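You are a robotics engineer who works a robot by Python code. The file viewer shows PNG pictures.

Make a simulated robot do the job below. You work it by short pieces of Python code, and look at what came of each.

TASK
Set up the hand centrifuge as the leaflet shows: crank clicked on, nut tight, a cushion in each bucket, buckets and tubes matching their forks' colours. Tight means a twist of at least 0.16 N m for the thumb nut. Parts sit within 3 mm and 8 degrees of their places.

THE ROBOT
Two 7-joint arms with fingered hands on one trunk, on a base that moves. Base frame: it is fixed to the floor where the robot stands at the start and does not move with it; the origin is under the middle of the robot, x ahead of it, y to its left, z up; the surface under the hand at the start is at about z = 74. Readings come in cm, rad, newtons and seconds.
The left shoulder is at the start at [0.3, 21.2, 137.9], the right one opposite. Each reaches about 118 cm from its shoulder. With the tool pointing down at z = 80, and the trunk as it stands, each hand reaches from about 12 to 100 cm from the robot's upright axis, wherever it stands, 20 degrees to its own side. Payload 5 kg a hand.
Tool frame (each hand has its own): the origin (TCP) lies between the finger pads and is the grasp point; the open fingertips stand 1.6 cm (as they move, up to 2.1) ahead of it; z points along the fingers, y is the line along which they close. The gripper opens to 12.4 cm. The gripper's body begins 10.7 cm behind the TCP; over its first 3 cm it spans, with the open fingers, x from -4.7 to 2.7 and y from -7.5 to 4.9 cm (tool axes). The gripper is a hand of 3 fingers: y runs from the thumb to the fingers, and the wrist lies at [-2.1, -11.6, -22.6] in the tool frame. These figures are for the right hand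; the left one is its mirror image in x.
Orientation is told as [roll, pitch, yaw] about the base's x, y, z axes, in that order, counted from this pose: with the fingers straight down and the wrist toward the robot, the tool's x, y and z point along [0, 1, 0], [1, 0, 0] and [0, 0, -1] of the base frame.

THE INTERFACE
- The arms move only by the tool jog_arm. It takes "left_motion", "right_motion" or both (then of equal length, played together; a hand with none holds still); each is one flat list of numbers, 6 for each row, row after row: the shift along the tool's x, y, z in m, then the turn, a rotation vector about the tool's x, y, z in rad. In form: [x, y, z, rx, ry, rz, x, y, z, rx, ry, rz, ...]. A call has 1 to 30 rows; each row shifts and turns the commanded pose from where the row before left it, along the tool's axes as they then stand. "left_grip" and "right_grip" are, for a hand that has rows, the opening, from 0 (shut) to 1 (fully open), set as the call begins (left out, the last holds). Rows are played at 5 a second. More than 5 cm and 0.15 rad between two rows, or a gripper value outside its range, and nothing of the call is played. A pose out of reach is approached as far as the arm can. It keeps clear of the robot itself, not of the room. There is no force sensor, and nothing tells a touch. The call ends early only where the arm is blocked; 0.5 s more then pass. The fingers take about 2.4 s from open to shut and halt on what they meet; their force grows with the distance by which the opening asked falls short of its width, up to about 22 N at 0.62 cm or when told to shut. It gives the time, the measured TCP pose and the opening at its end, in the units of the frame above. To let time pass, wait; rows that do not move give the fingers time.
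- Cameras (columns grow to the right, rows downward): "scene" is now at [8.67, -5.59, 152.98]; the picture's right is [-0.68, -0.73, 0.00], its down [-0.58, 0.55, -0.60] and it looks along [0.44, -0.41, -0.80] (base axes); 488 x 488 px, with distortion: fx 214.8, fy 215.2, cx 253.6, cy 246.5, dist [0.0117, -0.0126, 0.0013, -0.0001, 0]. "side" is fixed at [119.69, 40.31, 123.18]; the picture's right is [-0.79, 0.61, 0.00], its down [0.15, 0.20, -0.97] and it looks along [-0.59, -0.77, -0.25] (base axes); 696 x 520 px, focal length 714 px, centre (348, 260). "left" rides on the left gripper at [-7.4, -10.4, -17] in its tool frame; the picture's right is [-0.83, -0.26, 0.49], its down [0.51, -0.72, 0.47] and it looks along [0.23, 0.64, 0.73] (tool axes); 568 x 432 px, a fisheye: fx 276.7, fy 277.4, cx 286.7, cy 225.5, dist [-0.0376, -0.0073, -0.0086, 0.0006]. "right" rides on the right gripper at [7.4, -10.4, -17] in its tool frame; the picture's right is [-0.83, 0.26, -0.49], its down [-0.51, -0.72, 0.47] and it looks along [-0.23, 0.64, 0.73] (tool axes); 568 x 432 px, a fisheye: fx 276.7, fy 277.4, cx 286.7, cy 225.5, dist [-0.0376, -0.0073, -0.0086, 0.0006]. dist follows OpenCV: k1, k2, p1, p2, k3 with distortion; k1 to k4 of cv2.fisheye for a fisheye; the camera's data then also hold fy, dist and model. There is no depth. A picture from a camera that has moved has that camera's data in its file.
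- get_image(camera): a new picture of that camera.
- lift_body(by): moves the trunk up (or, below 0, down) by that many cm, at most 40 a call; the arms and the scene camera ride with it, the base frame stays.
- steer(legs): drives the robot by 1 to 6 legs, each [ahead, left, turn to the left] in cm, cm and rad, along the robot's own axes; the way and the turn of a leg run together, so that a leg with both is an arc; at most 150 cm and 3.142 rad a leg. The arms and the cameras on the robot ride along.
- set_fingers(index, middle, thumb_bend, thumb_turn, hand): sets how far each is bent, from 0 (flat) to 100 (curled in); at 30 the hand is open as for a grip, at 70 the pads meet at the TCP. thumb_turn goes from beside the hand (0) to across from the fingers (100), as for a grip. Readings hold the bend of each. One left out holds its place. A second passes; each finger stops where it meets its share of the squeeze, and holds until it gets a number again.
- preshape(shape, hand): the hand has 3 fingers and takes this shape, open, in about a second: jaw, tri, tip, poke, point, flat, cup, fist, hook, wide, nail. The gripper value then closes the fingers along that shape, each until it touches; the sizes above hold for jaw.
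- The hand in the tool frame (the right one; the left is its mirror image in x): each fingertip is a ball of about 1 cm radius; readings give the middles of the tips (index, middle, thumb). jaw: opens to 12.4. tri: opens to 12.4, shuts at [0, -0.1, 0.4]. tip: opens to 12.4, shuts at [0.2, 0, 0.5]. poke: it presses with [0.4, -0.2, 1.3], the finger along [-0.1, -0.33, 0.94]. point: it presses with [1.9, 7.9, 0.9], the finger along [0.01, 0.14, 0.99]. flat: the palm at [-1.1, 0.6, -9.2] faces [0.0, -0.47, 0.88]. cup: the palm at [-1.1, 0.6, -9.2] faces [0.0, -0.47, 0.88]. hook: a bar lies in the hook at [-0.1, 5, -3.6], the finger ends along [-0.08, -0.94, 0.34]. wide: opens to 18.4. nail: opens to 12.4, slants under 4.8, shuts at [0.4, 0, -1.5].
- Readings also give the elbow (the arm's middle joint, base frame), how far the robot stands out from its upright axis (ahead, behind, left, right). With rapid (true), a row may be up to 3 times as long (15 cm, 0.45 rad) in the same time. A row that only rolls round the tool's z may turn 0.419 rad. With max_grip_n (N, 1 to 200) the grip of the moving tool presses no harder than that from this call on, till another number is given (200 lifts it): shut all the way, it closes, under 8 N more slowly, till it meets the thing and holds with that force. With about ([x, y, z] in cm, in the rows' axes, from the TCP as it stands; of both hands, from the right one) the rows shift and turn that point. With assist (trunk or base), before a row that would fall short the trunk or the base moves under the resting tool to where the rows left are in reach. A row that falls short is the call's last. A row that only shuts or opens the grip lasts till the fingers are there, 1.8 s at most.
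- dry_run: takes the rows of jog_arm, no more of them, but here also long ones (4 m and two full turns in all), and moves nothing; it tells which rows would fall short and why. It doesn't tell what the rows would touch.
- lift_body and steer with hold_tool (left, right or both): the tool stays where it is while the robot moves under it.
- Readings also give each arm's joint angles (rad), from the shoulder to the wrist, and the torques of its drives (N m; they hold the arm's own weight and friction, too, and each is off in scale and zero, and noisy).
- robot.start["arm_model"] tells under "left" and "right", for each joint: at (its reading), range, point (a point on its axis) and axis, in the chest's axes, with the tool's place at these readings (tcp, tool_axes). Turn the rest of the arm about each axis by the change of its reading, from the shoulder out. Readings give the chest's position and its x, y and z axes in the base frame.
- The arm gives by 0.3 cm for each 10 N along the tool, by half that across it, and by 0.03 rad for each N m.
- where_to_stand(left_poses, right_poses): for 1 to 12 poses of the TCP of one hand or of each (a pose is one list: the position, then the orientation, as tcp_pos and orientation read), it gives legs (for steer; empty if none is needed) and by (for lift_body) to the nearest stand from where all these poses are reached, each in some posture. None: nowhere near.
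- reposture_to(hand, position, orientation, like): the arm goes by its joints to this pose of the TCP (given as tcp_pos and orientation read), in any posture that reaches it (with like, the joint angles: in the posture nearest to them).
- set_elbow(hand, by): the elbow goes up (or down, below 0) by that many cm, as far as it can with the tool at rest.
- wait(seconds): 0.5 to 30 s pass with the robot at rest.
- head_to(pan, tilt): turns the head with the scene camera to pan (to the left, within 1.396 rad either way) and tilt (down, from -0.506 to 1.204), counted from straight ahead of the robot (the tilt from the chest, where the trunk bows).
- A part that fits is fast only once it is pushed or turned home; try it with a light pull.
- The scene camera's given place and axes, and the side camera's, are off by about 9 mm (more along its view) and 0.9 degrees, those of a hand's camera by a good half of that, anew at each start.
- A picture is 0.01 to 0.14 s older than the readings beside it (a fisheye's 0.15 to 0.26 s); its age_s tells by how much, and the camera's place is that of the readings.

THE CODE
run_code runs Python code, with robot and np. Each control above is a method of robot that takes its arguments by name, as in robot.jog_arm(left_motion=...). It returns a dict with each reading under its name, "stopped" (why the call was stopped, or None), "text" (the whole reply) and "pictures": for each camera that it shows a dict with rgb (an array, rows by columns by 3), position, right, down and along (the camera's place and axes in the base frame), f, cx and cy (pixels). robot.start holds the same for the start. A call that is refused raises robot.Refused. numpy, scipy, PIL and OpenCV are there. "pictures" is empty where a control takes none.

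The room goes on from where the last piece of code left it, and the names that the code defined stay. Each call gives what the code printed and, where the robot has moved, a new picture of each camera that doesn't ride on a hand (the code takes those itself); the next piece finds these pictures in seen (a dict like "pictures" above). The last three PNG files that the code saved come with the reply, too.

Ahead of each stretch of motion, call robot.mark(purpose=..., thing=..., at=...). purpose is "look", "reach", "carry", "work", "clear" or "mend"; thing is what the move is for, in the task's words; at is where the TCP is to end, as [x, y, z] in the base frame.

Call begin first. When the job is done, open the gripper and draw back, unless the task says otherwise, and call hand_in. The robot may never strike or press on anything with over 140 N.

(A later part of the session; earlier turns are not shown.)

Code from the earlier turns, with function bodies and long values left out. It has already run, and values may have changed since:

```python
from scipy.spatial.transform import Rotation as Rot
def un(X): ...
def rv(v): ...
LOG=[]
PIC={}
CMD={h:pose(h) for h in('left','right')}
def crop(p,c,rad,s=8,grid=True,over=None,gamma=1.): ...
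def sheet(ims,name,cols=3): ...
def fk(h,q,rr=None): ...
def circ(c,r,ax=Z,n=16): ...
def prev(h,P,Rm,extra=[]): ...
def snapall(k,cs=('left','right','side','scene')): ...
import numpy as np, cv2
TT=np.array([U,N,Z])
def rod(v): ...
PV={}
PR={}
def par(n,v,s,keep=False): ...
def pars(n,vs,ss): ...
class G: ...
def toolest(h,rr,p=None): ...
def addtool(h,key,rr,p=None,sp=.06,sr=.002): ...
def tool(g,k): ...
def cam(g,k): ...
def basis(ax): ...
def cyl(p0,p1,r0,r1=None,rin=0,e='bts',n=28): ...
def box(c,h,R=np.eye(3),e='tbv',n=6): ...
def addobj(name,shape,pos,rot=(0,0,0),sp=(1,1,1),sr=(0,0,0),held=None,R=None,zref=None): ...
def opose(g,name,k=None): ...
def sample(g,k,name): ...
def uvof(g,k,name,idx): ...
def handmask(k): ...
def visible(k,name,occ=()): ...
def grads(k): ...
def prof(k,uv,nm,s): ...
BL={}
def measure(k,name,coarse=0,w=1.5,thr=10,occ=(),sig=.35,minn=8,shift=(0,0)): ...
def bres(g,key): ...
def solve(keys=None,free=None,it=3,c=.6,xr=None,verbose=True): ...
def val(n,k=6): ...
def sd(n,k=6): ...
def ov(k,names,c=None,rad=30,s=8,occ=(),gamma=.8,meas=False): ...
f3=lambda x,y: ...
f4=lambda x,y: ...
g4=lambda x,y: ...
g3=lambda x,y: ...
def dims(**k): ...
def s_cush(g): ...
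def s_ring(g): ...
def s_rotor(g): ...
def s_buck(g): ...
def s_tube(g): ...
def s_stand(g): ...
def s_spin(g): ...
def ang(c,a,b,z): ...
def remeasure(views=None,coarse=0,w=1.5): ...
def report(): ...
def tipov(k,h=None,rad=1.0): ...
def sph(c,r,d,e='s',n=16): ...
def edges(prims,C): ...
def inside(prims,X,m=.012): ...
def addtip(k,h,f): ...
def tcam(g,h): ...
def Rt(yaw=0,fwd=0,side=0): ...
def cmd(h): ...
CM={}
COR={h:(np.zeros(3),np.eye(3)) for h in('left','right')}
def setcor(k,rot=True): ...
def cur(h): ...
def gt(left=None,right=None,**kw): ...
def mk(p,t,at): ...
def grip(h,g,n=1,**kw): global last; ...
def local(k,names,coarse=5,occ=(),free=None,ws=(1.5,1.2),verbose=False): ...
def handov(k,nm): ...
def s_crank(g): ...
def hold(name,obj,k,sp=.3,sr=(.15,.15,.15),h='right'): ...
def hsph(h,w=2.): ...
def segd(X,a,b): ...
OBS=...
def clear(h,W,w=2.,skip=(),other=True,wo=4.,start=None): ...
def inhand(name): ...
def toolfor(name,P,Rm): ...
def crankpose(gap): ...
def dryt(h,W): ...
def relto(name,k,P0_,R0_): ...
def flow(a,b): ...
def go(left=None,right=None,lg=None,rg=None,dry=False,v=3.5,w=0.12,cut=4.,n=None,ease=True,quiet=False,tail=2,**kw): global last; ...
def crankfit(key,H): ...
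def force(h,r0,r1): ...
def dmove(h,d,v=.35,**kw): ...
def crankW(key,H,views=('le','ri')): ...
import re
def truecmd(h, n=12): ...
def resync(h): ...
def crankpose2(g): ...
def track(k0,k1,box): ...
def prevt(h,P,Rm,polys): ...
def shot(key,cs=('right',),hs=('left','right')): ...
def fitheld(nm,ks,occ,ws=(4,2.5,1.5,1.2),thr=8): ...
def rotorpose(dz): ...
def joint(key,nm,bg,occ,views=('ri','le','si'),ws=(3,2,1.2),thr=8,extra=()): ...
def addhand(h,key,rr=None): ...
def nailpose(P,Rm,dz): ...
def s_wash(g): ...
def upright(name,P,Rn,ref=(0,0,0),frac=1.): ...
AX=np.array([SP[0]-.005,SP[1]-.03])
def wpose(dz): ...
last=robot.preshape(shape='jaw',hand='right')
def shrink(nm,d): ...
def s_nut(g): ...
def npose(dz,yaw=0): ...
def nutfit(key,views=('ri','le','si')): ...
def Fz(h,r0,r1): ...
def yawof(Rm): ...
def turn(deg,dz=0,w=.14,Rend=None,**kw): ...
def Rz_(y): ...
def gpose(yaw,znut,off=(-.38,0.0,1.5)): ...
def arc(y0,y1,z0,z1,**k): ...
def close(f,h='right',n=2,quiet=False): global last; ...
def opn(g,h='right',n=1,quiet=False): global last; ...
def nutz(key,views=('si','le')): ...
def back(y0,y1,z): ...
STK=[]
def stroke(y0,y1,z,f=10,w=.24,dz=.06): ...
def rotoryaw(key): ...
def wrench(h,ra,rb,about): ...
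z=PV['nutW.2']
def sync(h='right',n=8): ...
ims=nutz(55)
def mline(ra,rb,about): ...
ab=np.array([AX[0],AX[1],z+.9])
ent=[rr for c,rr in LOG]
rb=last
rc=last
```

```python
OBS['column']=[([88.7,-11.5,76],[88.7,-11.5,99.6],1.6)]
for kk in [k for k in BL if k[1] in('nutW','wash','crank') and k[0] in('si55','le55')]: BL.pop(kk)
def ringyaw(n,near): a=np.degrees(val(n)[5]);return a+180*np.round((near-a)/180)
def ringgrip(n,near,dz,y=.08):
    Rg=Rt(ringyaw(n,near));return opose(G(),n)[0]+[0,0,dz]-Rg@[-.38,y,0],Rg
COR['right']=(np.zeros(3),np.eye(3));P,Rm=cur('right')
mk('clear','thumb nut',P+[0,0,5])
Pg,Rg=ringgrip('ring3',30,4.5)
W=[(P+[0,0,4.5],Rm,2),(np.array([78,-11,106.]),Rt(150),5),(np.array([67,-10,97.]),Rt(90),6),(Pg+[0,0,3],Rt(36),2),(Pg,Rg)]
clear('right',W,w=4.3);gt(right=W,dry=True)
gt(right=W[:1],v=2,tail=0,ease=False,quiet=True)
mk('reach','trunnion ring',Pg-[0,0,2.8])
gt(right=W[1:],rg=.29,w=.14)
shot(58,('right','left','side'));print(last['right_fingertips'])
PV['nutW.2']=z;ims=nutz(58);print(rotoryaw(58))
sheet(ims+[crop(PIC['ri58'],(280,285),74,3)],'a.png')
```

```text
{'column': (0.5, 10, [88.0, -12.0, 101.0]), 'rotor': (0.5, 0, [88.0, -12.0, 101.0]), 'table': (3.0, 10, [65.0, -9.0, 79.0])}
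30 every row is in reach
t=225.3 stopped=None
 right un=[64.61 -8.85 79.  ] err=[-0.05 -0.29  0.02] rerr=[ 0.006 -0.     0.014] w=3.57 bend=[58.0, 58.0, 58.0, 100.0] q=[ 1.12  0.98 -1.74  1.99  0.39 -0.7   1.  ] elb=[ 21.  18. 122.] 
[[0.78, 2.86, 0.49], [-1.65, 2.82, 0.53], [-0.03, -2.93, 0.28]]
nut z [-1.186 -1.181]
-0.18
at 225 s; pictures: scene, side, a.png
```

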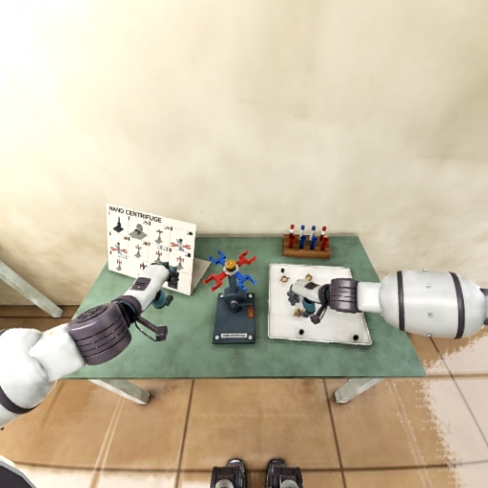

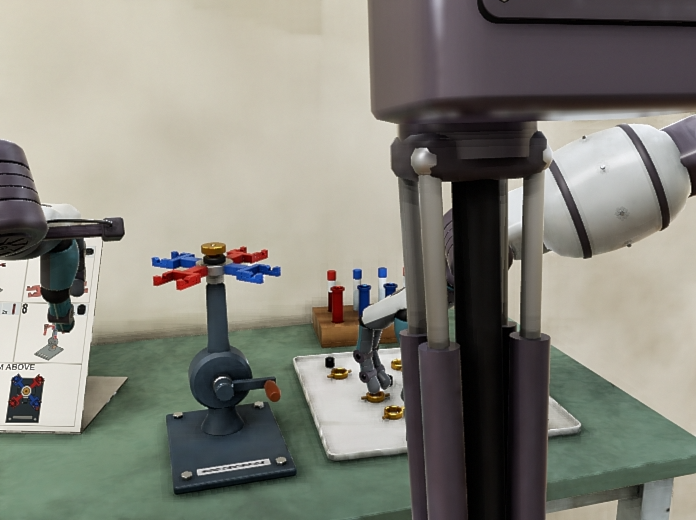

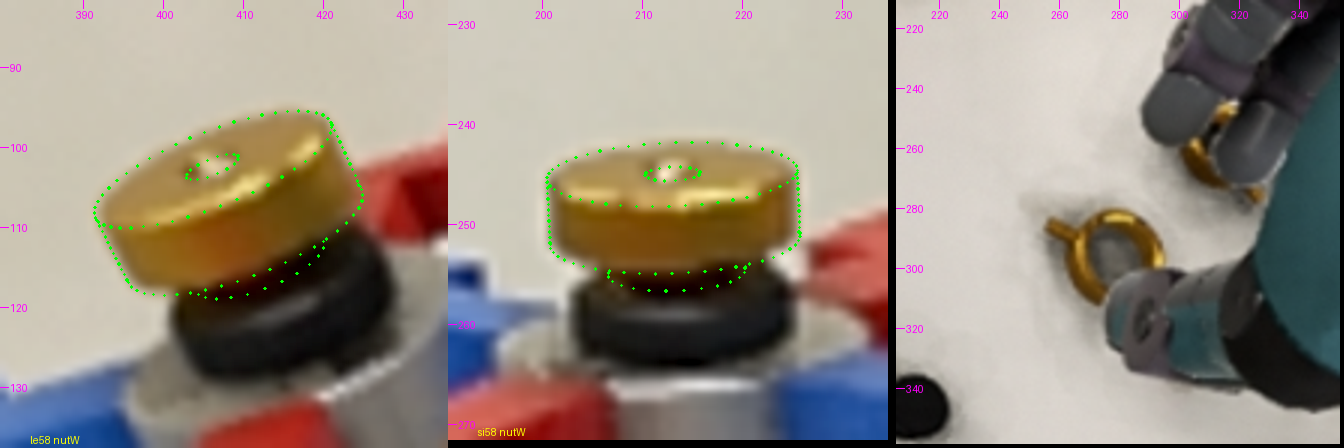

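```python
def sync(h='right',v=True):
    P,Rm=CMD[h];T=np.array(last[h+'_fingertips']);A=[];B=[];rng=np.random.default_rng(2)
    for d in np.vstack([np.eye(3),-np.eye(3)])*60+rng.uniform(-.3,.3,(6,3)):
        t=robot.dry_run(**{h+'_motion':[float(x) for x in np.r_[d/100,0,0,0]]})['text']
        B.append(np.array(eval(re.search(r'\[\[.*\]\]',t).group(0))));A.append(T+d)
    A=np.vstack(A);B=np.vstack(B);Rn=Rot.align_vectors(B-B.mean(0),A-A.mean(0))[0].as_matrix();Pn=B.mean(0)-Rn@A.mean(0)
    if v: print('sync',un(Pn-P).round(2),un(Rot.from_matrix(Rn@Rm.T).as_rotvec()).round(4),np.abs(B-(Pn+A@Rn.T)).max().round(2))
    CMD[h]=(Pn,Rn)
sync();CM['ri58']=cmd('right')
RINGS=['ring0','ring1','ring2','ring3'];CUSH=['cush0','cush1','cush2','cush3'];ONTRAY=RINGS+CUSH
def traylook(key,target,extra=('stand','crankW')):
    key=str(key);k='ri'+key;H=addhand('right',key);bg=[n for n in ONTRAY]+list(extra)
    local(k,bg,coarse=4,occ=[H,'crankW'])
    solve([(k,n) for n in bg]+[x for x in BL if x[1]==target],lambda n:n.startswith(('T'+k+'.',target+'.')),verbose=False)
    print(target,val(target),'T',val('T'+k));return H
H=traylook(58,'ring3');setcor('ri58')
mk('reach','trunnion ring',ringgrip('ring3',30,1.68)[0])
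gt(right=[ringgrip('ring3',30,2.9),ringgrip('ring3',30,1.68)],v=.9,cut=.6,tail=2)
shot(59,('right','side'));H=traylook(59,'ring3');P,Rm=tool(G(),'ri59');print(Rm.T@(opose(G(),'ring3')[0]-P))
sheet([ov('ri58',ONTRAY,(280,290),60,6,occ=['Hri58']),ov('ri59',ONTRAY,(300,280),45,8,occ=[H])],'a.png')
```

```text
sync [-0.02 -0.19  0.02] [ 0.003 -0.     0.015] 0.1
ring3 [64.353 -8.802  0.     0.     0.    -2.617] T [ 0.004  0.021  0.025  0.001 -0.    -0.001]
cor right [-0.03  -0.017  0.018] [ 0.004  0.001 -0.001]
t=226.8 stopped=None
 right un=[64.64 -8.58 76.08] err=[-0.03 -0.05 -0.06] rerr=[0.001 0.002 0.004] w=3.57 bend=[58.0, 58.0, 58.0, 100.0] q=[ 1.06  0.96 -1.72  1.95  0.32 -0.68  1.03] elb=[ 23.  18. 120.] 
ring3 [64.351 -8.8    0.     0.     0.    -2.621] T [ 0.071  0.016  0.044 -0.002  0.005 -0.002]
[-0.433 -0.001  1.732]
at 227 s; pictures: scene, side, a.png
```

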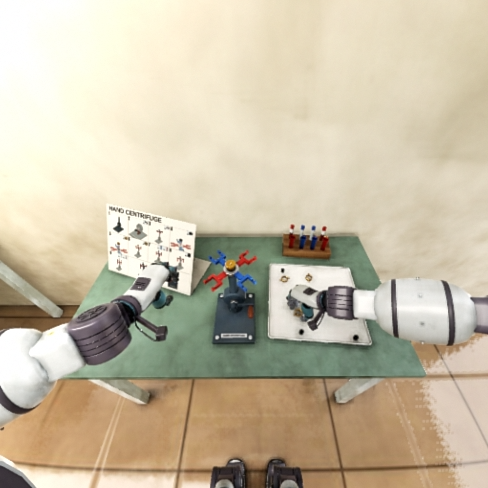

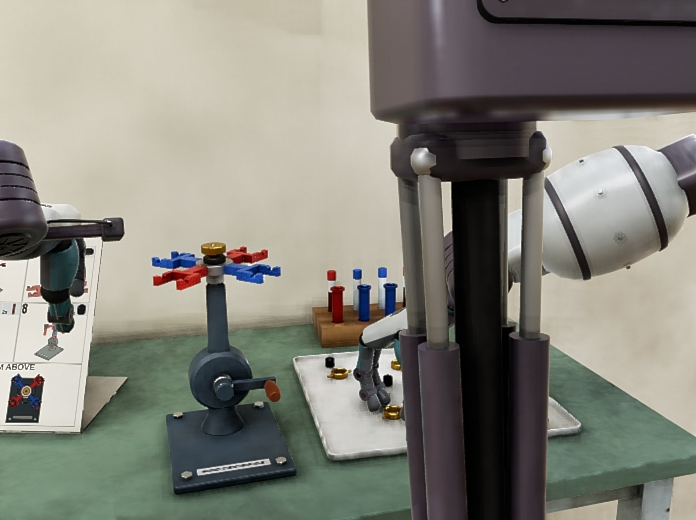

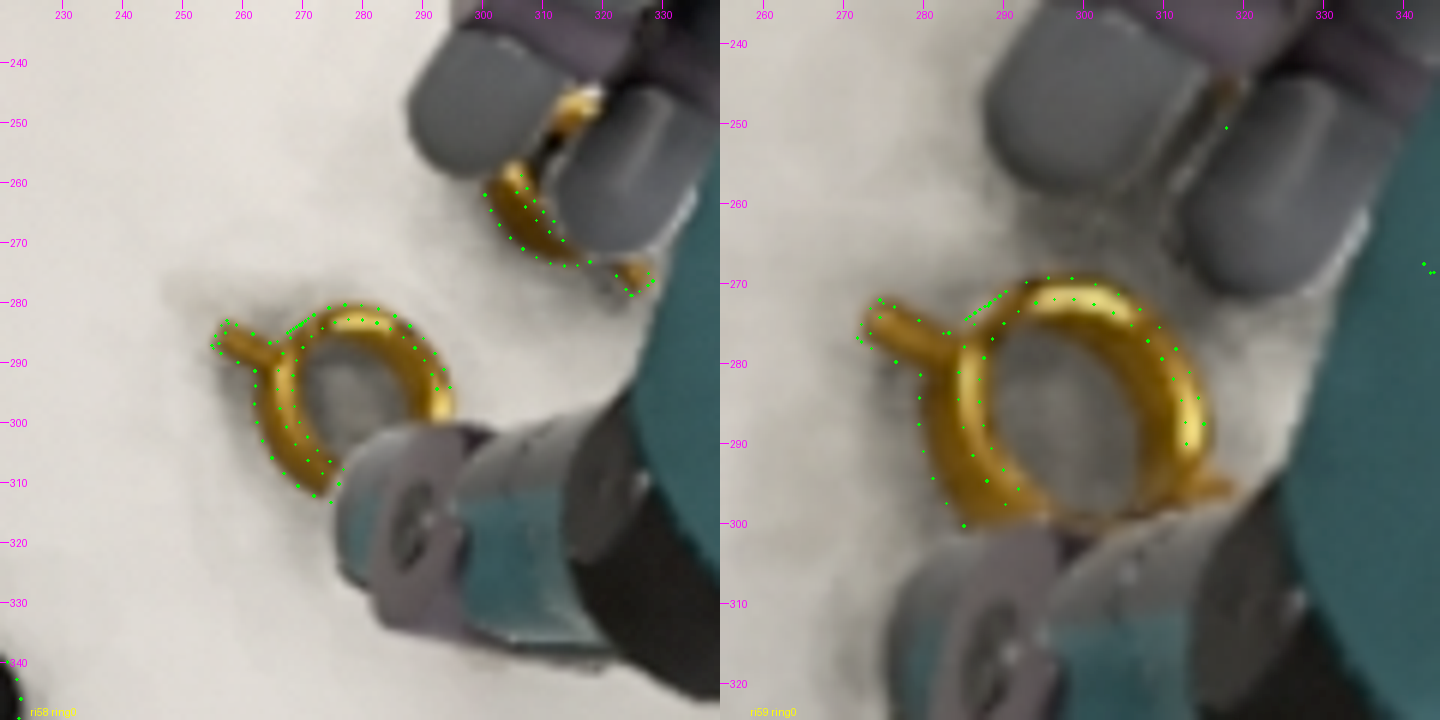

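```python
P,Rm=cur('right');gt(right=[(P+[0,0,-.13],Rm)],n=1,tail=0,quiet=True)
close(6,n=3)
mk('carry','trunnion ring',[83.3,-6,100])
P,Rm=cur('right');gt(right=[(P+[0,0,3],Rm)],v=1.2,tail=1);print(last['right_fingertips'])
shot(60,('right','side'));H=shrink(addhand('right',60),.15)
hold('ringH','ring3','ri59',sr=(.2,.2,.2));ONTRAY.remove('ring3')
fitheld('ringH',['ri60'],[H],ws=(3,2,1.5,1.2))
sheet([ov('ri60','ringH',(300,280),40,9,occ=[H]),crop(PIC['ri60'],(300,280),40,9),crop(PIC['si60'],(390,385),30,12)],'a.png')
```

```text
t=228.4 stopped=None
 right un=[64.77 -8.56 76.14] err=[ 0.1  -0.03  0.13] rerr=[0.    0.001 0.003] w=1.81 bend=[65.0, 65.0, 63.0, 100.0] q=[ 1.06  0.96 -1.72  1.95  0.32 -0.68  1.03] elb=[ 22.  18. 119.] 
[[0.78, 1.71, 0.52], [-1.67, 1.69, 0.46], [0.02, -2.4, 0.4]]
t=230.1 stopped=None
 right un=[64.64 -8.57 79.08] err=[-0.04 -0.04  0.07] rerr=[0.001 0.002 0.004] w=0.01 bend=[70.0, 71.0, 70.0, 100.0] q=[ 1.11  0.98 -1.73  2.    0.37 -0.71  1.02] elb=[ 22.  18. 121.] 
[[0.78, 0.63, 0.46], [-1.55, 0.64, 0.5], [-0.01, -1.03, 0.43]]
ringH [-0.602 -0.26   1.738 -0.093 -0.016  0.126] [0.102 0.14  0.249 0.13  0.045 0.048] [('ri60', 25, np.float64(0.52))]
at 230 s; pictures: scene, side
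```

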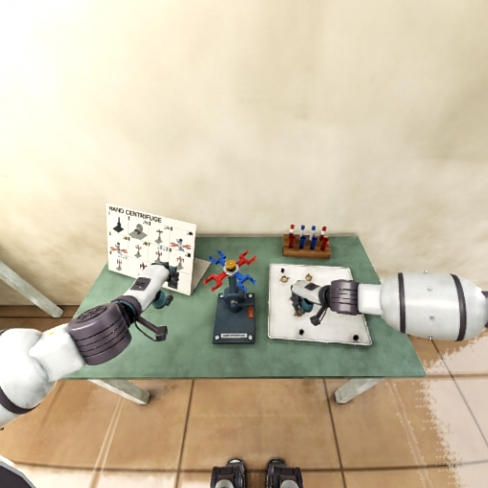

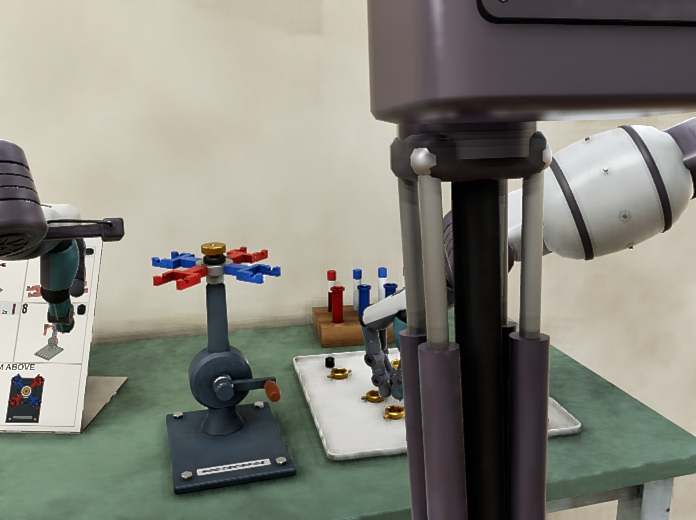

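```python
ONTRAY.append('ring3');BL.pop(('ri60','ringH'),None)
for kk in [k for k in BL if k[1]=='ring3']: BL.pop(kk)
local('ri60',[n for n in ONTRAY if n!='ring3']+['stand','crankW'],occ=[H,'crankW'])
def relocate(n,ks,occ,coarse=6):
    for kk in [k for k in BL if k[1]==n]: BL.pop(kk)
    for i in(0,1,5):
        if PR['%s.%d'%(n,i)][1]>0: PR['%s.%d'%(n,i)]=(PV['%s.%d'%(n,i)],1.)
    for k in ks: measure(k,n,coarse=coarse,occ=occ)
    solve([(k,n) for k in ks],lambda x:x.startswith(n+'.'),verbose=False)
    for w in(2.5,1.5,1.2):
        for k in ks: measure(k,n,w=w,occ=occ)
        solve([(k,n) for k in ks],lambda x:x.startswith(n+'.'),verbose=False)
    print(n,val(n))
relocate('ring3',['ri60'],[H])
sheet([ov('ri60','ring3',(290,290),40,8,occ=[H]),ov('si60','ring3',(390,400),32,10)],'a.png')
```

```text
ring3 [64.164 -8.791  0.     0.     0.    -2.63 ]
at 230 s; pictures: a.png
```

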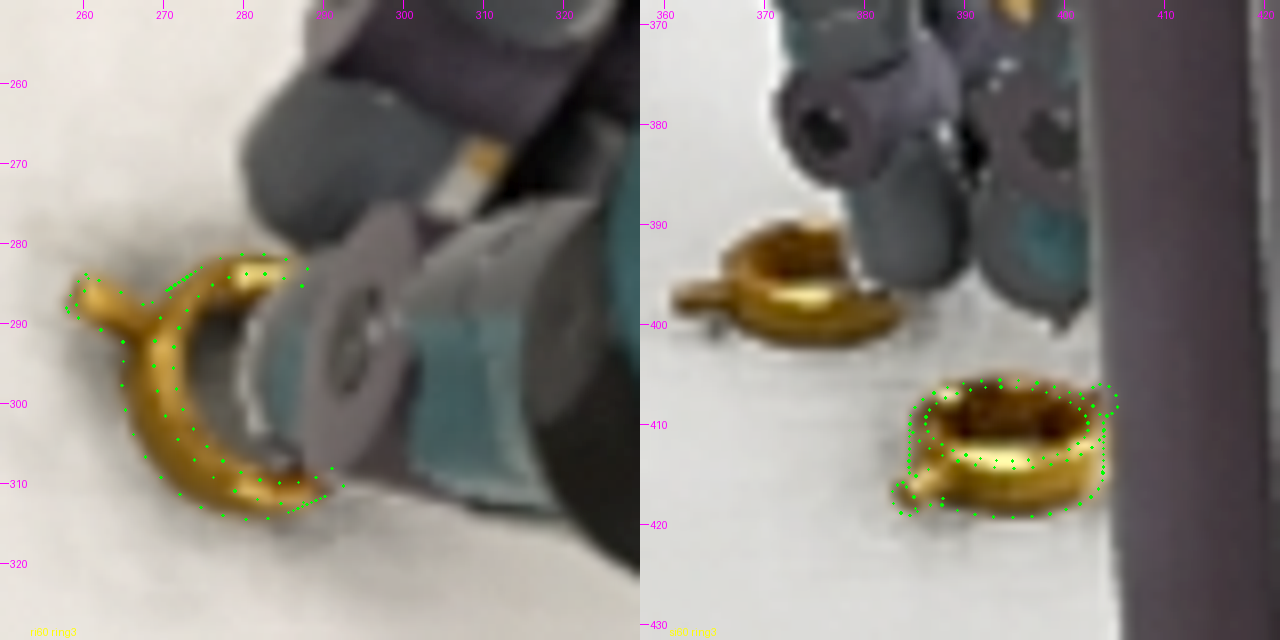

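```python
def squeeze(f,h='right',maxn=6):
    global last
    close(f,h,n=3,quiet=True);ws=[last[h+'_gripper_width']]
    for i in range(maxn):
        close(f,h,n=2,quiet=True);ws.append(last[h+'_gripper_width'])
        if abs(ws[-1]-ws[-2])<.1: break
    print('squeeze',ws,last['clock'],last[h+'_fingertips'])
mk('mend','trunnion ring',ringgrip('ring3',30,1.52)[0])
setcor('ri60');opn(.29,quiet=True)
gt(right=[ringgrip('ring3',30,2.9),ringgrip('ring3',30,1.52)],v=.9,cut=.6,tail=1)
shot(61);H=traylook(61,'ring3');P,Rm=tool(G(),'ri61');e=Rm.T@(opose(G(),'ring3')[0]-P);print(e)
if abs(e[0]+.38)<.2 and abs(e[1])<.25:
    squeeze(6);shot(62)
    sheet([ov('ri61','ring3',(300,280),40,8,occ=[H]),crop(PIC['ri62'],(300,280),40,8)],'a.png')
```

```text
cor right [-0.042  0.021  0.053] [0.001 0.005 0.004]
t=232.6 stopped=None
 right un=[64.5  -8.73 75.99] err=[-0.   -0.17  0.05] rerr=[-0.003  0.003 -0.001] w=3.64 bend=[59.0, 59.0, 58.0, 100.0] q=[ 1.05  0.96 -1.71  1.95  0.31 -0.68  1.05] elb=[ 22.  19. 119.] 
ring3 [64.162 -8.774  0.     0.     0.    -2.656] T [ 0.008  0.076  0.059  0.002  0.001 -0.   ]
[-0.415  0.01   1.622]
squeeze [1.86, 1.66, 1.63] 235.0 [[0.87, 1.45, 0.5], [-1.58, 1.69, 0.51], [-0.05, -2.3, 0.42]]
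at 235 s; pictures: scene, side, a.png
```

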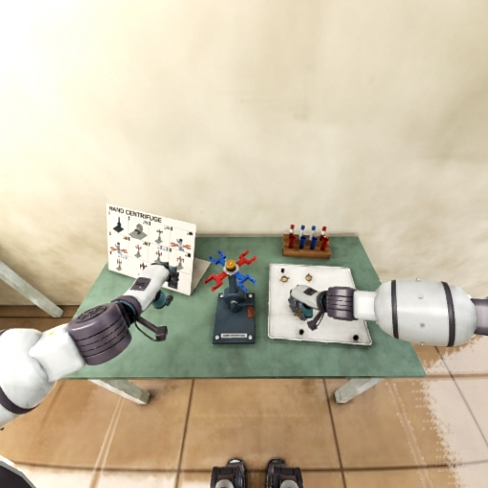

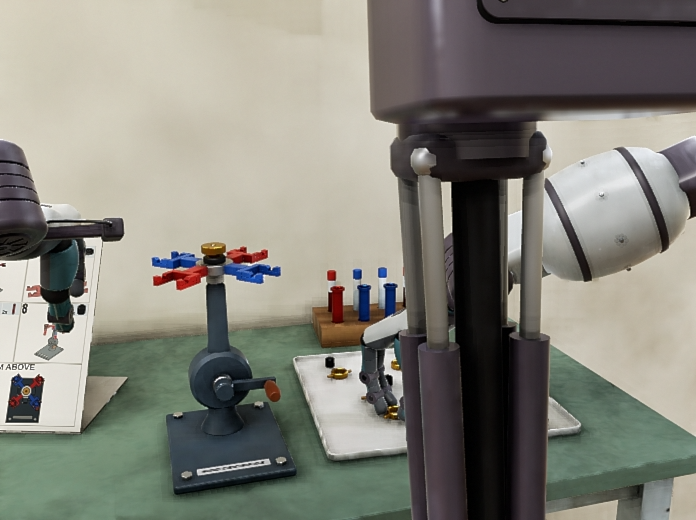

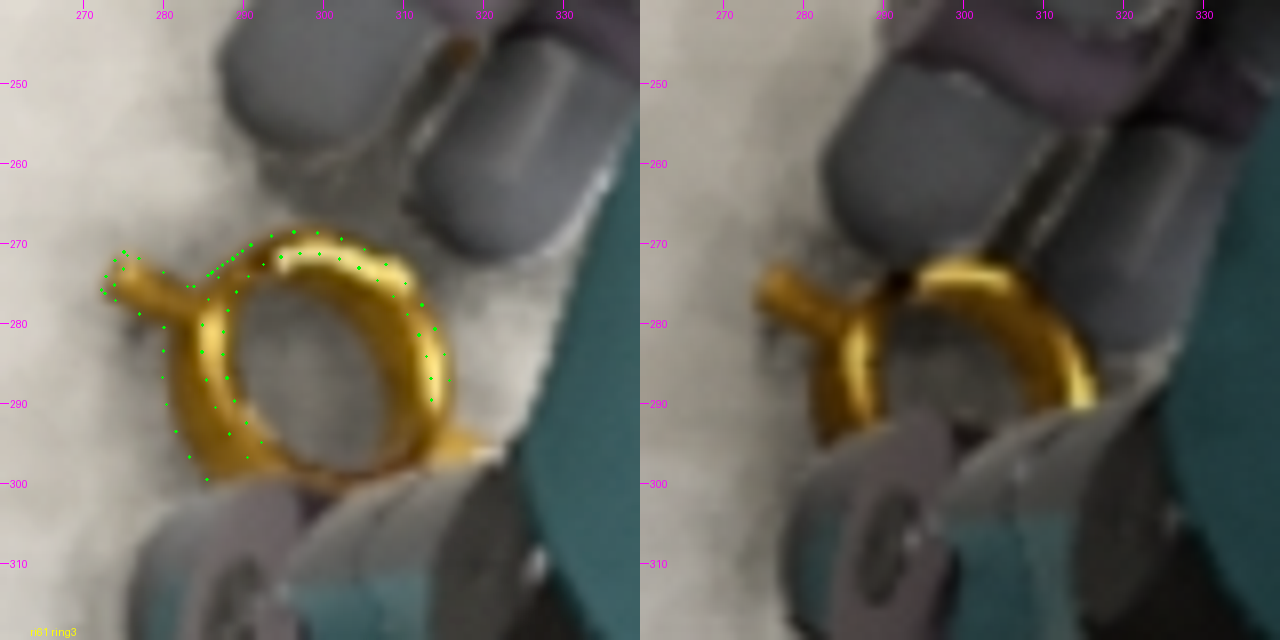

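```python
mk('carry','trunnion ring',[83.3,-6,100])
P,Rm=cur('right');gt(right=[(P+[0,0,2],Rm)],v=.8,tail=0);print(last['right_fingertips'])
shot(63,('right','side'));H=shrink(addhand('right',63),.15)
sheet([crop(PIC['ri62'],(300,280),40,8),crop(PIC['ri63'],(300,280),40,8),crop(PIC['si63'],(390,395),32,10)],'a.png')
```

```text
t=236.5 stopped=None
 right un=[64.52 -8.58 78.  ] err=[ 0.02 -0.02  0.06] rerr=[-0.002  0.002  0.   ] w=0.01 bend=[70.0, 70.0, 68.0, 100.0] q=[ 1.09  0.97 -1.73  1.98  0.34 -0.7   1.05] elb=[ 22.  19. 121.] 
[[0.83, 0.77, 0.38], [-1.58, 0.7, 0.56], [-0.04, -1.35, 0.32]]
at 236 s; pictures: scene, side, a.png
```

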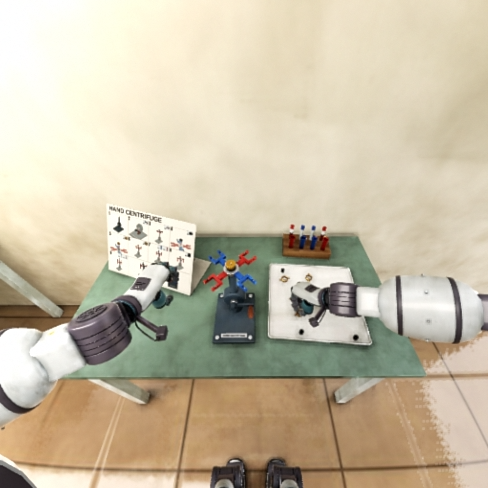

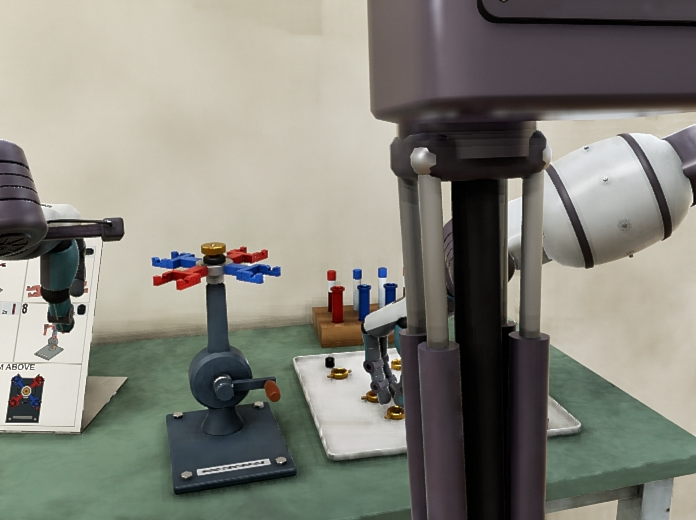

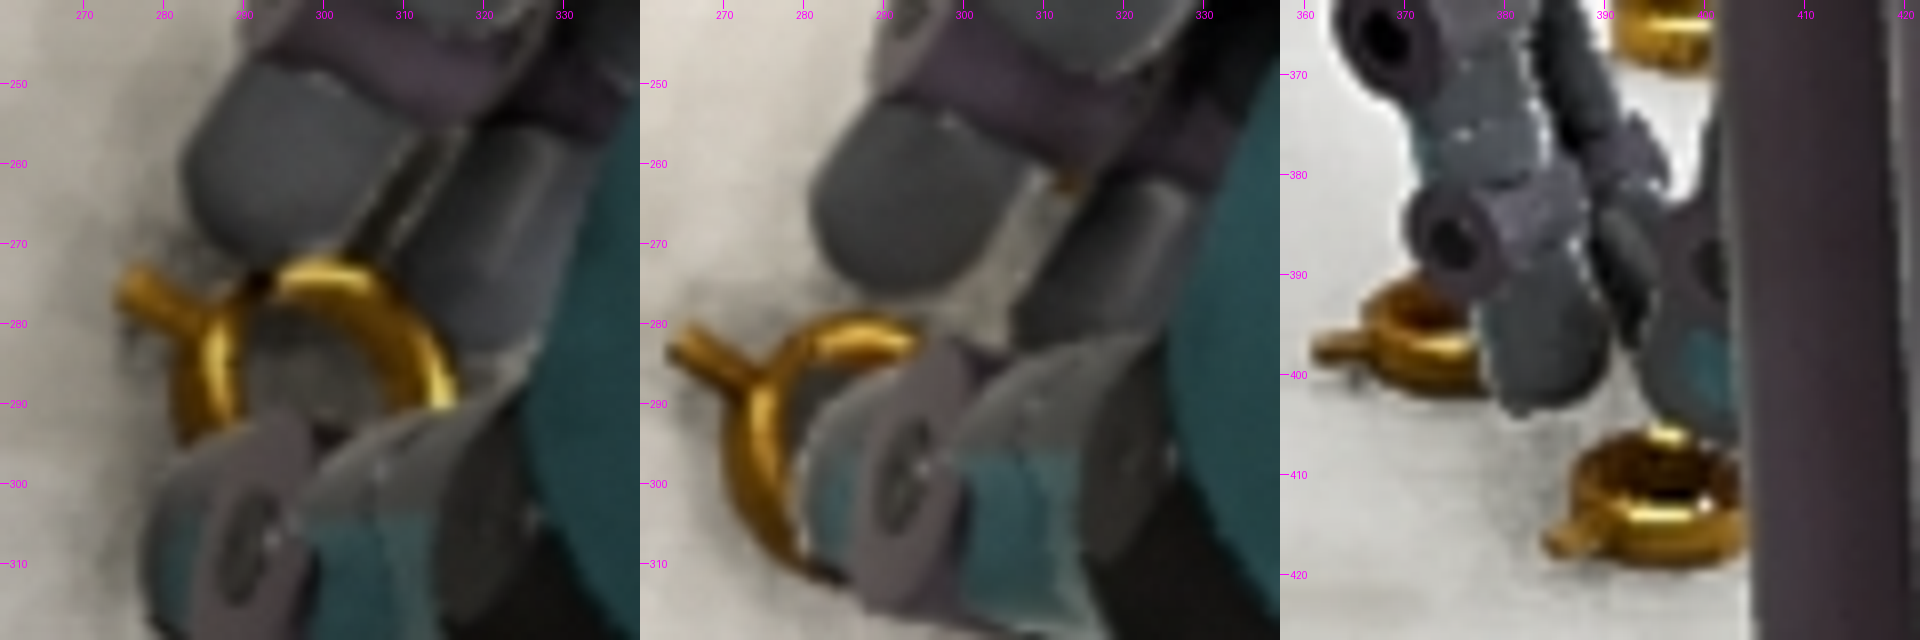

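```python
P,Rm=cur('right');mk('mend','trunnion ring',P-[0,0,4])
gt(right=[(P+[0,0,1.5],Rm)],v=1.5,tail=0,quiet=True,max_grip_n=200)
last=robot.preshape(shape='nail',hand='right')
shot(64);H=addhand('right',64)
local('ri64',[n for n in ONTRAY if n!='ring3']+['stand','crankW'],occ=[H,'crankW']);relocate('ring3',['ri64'],[H])
def nailgrip(n,yaw,dz,x=.37):
    Rg=Rt(yaw);return opose(G(),n)[0]+[0,0,dz]-Rg@[x,-.1,0],Rg
yw=ringyaw('ring3',30);print(yw)
opn(.31,n=1)
if last['right_fingertips'][2][2]>-1.3: opn(.31,n=3)
gt(right=[nailgrip('ring3',yw,1.0)],v=1.3)
shot(65,('right','side'));H=traylook(65,'ring3');print(last['right_fingertips'])
sheet([ov('ri64','ring3',None,40,8,occ=['Hri64']),ov('ri65','ring3',(300,280),40,8,occ=[H])],'a.png')
```

```text
ring3 [63.954 -8.591  0.     0.     0.    -2.72 ]
24.15052579915428
t=242.3 stopped=None
 right un=[64.51 -8.57 79.44] err=[ 0.01 -0.02 -0.  ] rerr=[-0.002  0.002  0.   ] w=3.84 bend=[69.0, 93.0, 50.0, 100.0] q=[ 1.1   0.99 -1.72  2.01  0.36 -0.72  1.04] elb=[ 22.  18. 121.] 
[[0.42, 2.98, -1.43], [-1.3, -0.49, -5.7], [0.28, -2.96, -1.66]]
t=243.9 stopped=None
 right un=[63.72 -8.76 75.51] err=[0.03 0.09 0.09] rerr=[0.003 0.002 0.   ] w=3.88 bend=[69.0, 93.0, 50.0, 100.0] q=[ 1.02  0.96 -1.69  1.94  0.27 -0.73  1.14] elb=[ 22.  19. 119.] 
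ring3 [63.958 -8.589  0.     0.     0.    -2.725] T [-0.022  0.026 -0.007  0.001  0.001 -0.001]
[[0.48, 3.01, -1.45], [-1.29, -0.38, -5.59], [0.28, -2.96, -1.66]]
at 244 s; pictures: scene, side, a.png
```

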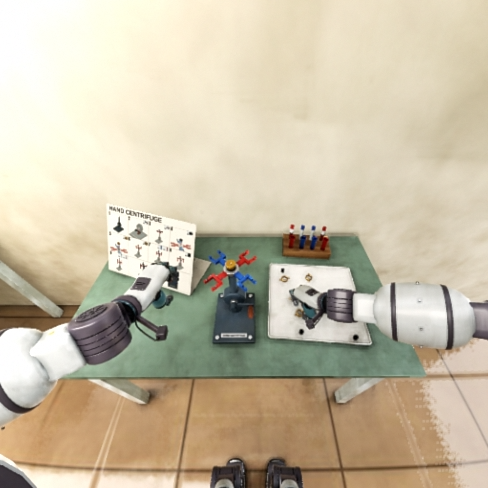

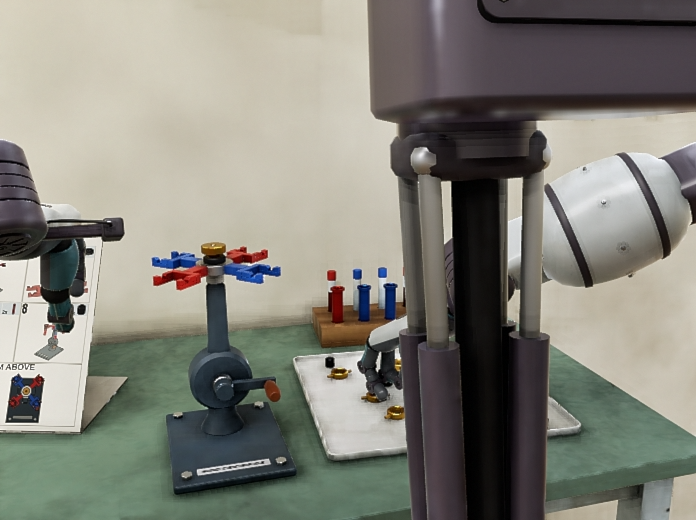

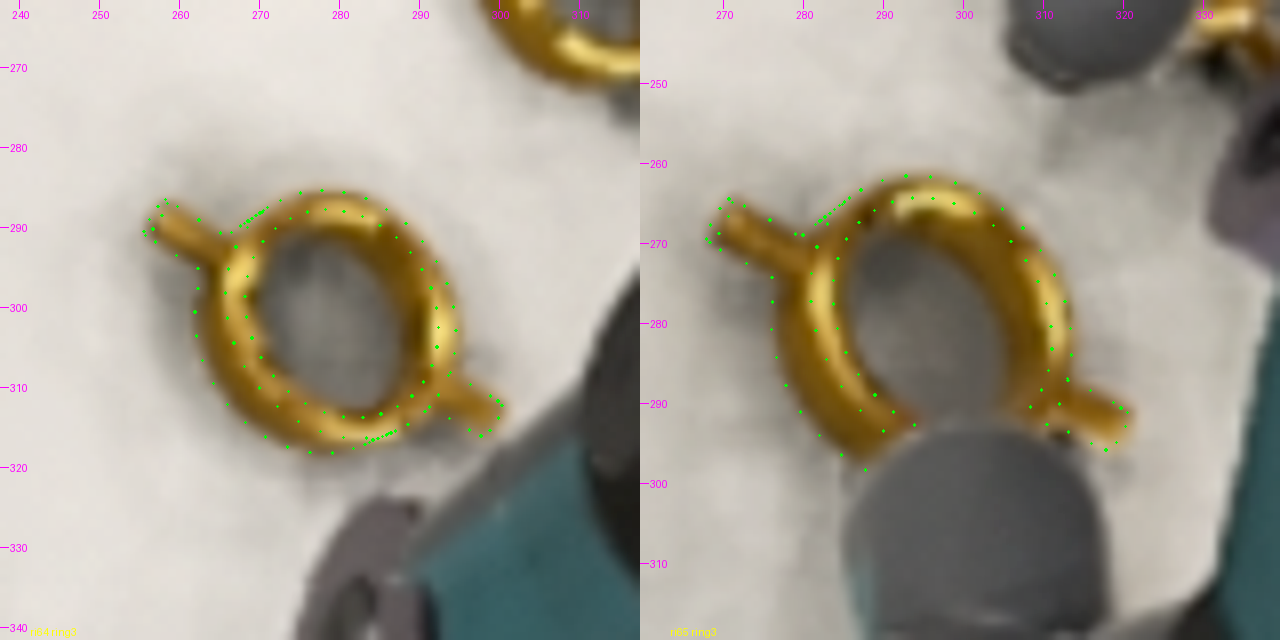

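```python
import inspect
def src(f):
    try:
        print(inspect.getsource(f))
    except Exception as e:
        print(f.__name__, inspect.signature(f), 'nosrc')
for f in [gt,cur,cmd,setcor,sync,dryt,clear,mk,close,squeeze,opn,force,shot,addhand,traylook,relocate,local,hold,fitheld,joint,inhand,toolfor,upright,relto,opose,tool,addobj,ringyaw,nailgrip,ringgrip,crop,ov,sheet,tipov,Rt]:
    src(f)
print(cur('right'),cmd('right'))
print(COR)
```

```text
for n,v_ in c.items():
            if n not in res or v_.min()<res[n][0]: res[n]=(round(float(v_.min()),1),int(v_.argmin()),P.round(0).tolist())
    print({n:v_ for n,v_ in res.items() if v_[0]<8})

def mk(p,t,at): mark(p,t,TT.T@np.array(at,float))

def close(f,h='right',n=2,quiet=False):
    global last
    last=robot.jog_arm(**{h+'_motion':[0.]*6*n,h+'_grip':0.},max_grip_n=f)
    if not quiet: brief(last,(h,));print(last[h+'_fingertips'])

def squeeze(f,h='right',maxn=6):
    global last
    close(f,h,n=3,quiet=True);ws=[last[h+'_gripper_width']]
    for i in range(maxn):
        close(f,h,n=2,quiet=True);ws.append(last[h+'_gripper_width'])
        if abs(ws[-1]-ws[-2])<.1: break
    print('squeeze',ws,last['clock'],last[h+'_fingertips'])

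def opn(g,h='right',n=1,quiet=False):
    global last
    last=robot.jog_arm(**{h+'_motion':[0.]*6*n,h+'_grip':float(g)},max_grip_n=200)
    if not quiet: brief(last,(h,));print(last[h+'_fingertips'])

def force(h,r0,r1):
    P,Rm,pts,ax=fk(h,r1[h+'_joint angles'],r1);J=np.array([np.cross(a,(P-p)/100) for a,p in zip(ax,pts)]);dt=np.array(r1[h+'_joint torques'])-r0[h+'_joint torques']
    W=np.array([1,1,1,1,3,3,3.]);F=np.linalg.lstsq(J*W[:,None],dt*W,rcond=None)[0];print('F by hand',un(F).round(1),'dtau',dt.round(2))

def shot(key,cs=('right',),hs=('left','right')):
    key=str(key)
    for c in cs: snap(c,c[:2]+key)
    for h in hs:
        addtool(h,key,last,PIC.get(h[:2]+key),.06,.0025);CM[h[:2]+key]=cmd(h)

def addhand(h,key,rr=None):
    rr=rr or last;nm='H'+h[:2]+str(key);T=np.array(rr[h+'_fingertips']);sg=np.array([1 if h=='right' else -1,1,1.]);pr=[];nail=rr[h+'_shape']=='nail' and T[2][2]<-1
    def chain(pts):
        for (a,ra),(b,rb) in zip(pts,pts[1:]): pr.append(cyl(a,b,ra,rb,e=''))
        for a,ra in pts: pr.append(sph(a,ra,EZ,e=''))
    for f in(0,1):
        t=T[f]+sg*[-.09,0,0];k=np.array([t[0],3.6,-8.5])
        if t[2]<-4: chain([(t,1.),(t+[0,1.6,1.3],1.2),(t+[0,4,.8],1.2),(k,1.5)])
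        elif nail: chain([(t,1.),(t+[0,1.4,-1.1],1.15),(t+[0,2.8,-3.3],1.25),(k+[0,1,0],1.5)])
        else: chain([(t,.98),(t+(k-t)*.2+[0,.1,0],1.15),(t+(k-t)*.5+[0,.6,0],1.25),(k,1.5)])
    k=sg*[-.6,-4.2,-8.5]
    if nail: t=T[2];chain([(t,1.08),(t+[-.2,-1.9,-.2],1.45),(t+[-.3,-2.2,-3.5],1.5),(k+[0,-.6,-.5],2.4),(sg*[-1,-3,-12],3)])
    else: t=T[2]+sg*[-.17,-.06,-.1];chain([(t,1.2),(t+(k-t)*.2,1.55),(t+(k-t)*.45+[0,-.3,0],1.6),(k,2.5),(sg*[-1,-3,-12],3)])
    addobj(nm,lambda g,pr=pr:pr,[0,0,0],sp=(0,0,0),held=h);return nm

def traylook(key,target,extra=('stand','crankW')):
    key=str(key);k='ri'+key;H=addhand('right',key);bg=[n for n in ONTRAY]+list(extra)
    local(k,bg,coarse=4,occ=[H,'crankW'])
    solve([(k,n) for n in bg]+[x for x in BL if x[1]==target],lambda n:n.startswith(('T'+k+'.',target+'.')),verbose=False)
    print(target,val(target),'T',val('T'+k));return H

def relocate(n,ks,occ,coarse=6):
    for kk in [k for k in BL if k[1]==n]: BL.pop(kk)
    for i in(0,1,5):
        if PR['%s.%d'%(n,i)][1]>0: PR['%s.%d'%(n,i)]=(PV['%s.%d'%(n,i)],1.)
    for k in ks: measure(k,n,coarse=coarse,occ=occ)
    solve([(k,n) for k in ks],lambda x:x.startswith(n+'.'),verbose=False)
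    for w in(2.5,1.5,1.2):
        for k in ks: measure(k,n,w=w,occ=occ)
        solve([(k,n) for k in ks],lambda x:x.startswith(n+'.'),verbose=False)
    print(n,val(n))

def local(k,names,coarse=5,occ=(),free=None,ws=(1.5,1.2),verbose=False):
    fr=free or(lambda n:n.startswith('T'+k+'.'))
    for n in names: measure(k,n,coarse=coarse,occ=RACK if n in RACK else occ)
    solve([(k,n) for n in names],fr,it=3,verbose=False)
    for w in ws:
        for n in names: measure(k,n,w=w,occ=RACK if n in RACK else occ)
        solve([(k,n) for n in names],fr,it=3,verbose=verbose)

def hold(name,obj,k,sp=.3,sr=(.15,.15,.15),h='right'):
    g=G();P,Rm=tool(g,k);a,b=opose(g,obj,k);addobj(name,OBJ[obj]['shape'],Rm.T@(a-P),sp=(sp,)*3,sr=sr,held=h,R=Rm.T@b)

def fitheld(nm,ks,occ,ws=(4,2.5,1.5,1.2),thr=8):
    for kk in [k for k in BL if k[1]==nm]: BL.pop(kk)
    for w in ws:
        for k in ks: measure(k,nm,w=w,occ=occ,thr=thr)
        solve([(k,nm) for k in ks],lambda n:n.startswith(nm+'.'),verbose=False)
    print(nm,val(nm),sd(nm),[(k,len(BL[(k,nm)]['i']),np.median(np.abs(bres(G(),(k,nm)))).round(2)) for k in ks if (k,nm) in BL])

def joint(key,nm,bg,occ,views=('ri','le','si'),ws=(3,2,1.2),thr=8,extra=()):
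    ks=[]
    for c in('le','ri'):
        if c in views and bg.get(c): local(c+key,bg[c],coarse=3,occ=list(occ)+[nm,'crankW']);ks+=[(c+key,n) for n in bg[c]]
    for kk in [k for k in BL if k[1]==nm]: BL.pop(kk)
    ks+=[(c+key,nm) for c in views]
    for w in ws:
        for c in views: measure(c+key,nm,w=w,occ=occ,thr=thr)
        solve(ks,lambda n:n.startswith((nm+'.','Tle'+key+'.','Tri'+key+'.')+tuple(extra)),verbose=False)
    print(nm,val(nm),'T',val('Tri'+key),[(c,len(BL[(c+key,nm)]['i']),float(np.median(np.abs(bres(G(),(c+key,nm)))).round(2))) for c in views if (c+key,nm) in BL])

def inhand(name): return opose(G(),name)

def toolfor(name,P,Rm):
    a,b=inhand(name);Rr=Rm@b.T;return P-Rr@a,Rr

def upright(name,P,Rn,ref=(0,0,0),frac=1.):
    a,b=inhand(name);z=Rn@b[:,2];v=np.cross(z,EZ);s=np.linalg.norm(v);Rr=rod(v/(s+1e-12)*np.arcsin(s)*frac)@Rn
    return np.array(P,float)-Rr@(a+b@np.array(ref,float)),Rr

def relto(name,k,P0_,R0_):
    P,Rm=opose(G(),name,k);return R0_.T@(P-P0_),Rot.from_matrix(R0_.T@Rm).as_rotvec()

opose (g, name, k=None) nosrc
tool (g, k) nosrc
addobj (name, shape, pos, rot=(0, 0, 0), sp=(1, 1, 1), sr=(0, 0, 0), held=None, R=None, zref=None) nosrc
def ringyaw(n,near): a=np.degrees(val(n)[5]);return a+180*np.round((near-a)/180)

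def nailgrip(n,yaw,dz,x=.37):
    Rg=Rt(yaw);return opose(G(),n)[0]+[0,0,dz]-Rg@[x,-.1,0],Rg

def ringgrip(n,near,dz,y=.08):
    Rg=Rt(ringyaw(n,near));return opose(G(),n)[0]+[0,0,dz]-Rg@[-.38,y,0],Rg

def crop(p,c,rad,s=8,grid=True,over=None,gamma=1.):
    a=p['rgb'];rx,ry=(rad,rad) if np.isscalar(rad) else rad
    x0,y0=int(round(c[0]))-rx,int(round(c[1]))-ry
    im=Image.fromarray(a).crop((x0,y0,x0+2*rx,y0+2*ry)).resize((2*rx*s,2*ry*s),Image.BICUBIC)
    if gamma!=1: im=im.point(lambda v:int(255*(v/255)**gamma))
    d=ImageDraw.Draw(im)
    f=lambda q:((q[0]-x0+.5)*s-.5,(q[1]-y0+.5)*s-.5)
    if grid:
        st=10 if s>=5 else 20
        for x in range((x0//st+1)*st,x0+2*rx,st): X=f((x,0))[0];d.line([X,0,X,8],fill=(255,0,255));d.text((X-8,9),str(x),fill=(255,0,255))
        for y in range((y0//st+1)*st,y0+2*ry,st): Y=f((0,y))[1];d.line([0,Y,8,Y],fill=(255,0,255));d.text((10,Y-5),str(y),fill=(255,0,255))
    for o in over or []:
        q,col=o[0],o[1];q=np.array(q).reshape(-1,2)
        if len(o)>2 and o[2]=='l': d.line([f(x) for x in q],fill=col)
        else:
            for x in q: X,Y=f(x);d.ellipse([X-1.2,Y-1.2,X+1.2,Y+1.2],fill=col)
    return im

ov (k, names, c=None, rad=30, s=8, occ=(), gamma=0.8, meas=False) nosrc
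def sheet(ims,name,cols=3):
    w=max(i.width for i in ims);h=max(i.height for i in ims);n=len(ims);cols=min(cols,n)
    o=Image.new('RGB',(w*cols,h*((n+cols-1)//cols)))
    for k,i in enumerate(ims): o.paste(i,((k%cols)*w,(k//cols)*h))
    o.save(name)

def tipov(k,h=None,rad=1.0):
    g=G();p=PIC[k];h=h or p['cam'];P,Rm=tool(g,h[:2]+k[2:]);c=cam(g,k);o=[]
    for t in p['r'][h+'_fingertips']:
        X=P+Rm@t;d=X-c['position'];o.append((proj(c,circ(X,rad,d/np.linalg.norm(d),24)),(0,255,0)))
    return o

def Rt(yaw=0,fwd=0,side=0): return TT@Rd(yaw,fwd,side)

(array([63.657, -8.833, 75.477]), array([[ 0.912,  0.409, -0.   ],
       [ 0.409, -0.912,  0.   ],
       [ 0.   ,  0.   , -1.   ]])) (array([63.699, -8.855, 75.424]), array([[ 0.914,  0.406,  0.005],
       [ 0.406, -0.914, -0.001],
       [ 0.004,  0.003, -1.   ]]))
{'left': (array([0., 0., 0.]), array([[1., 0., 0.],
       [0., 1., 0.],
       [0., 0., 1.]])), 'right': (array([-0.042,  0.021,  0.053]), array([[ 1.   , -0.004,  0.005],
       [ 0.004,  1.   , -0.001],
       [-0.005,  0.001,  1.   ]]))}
at 244 s; pictures: none, as the robot has not moved
```

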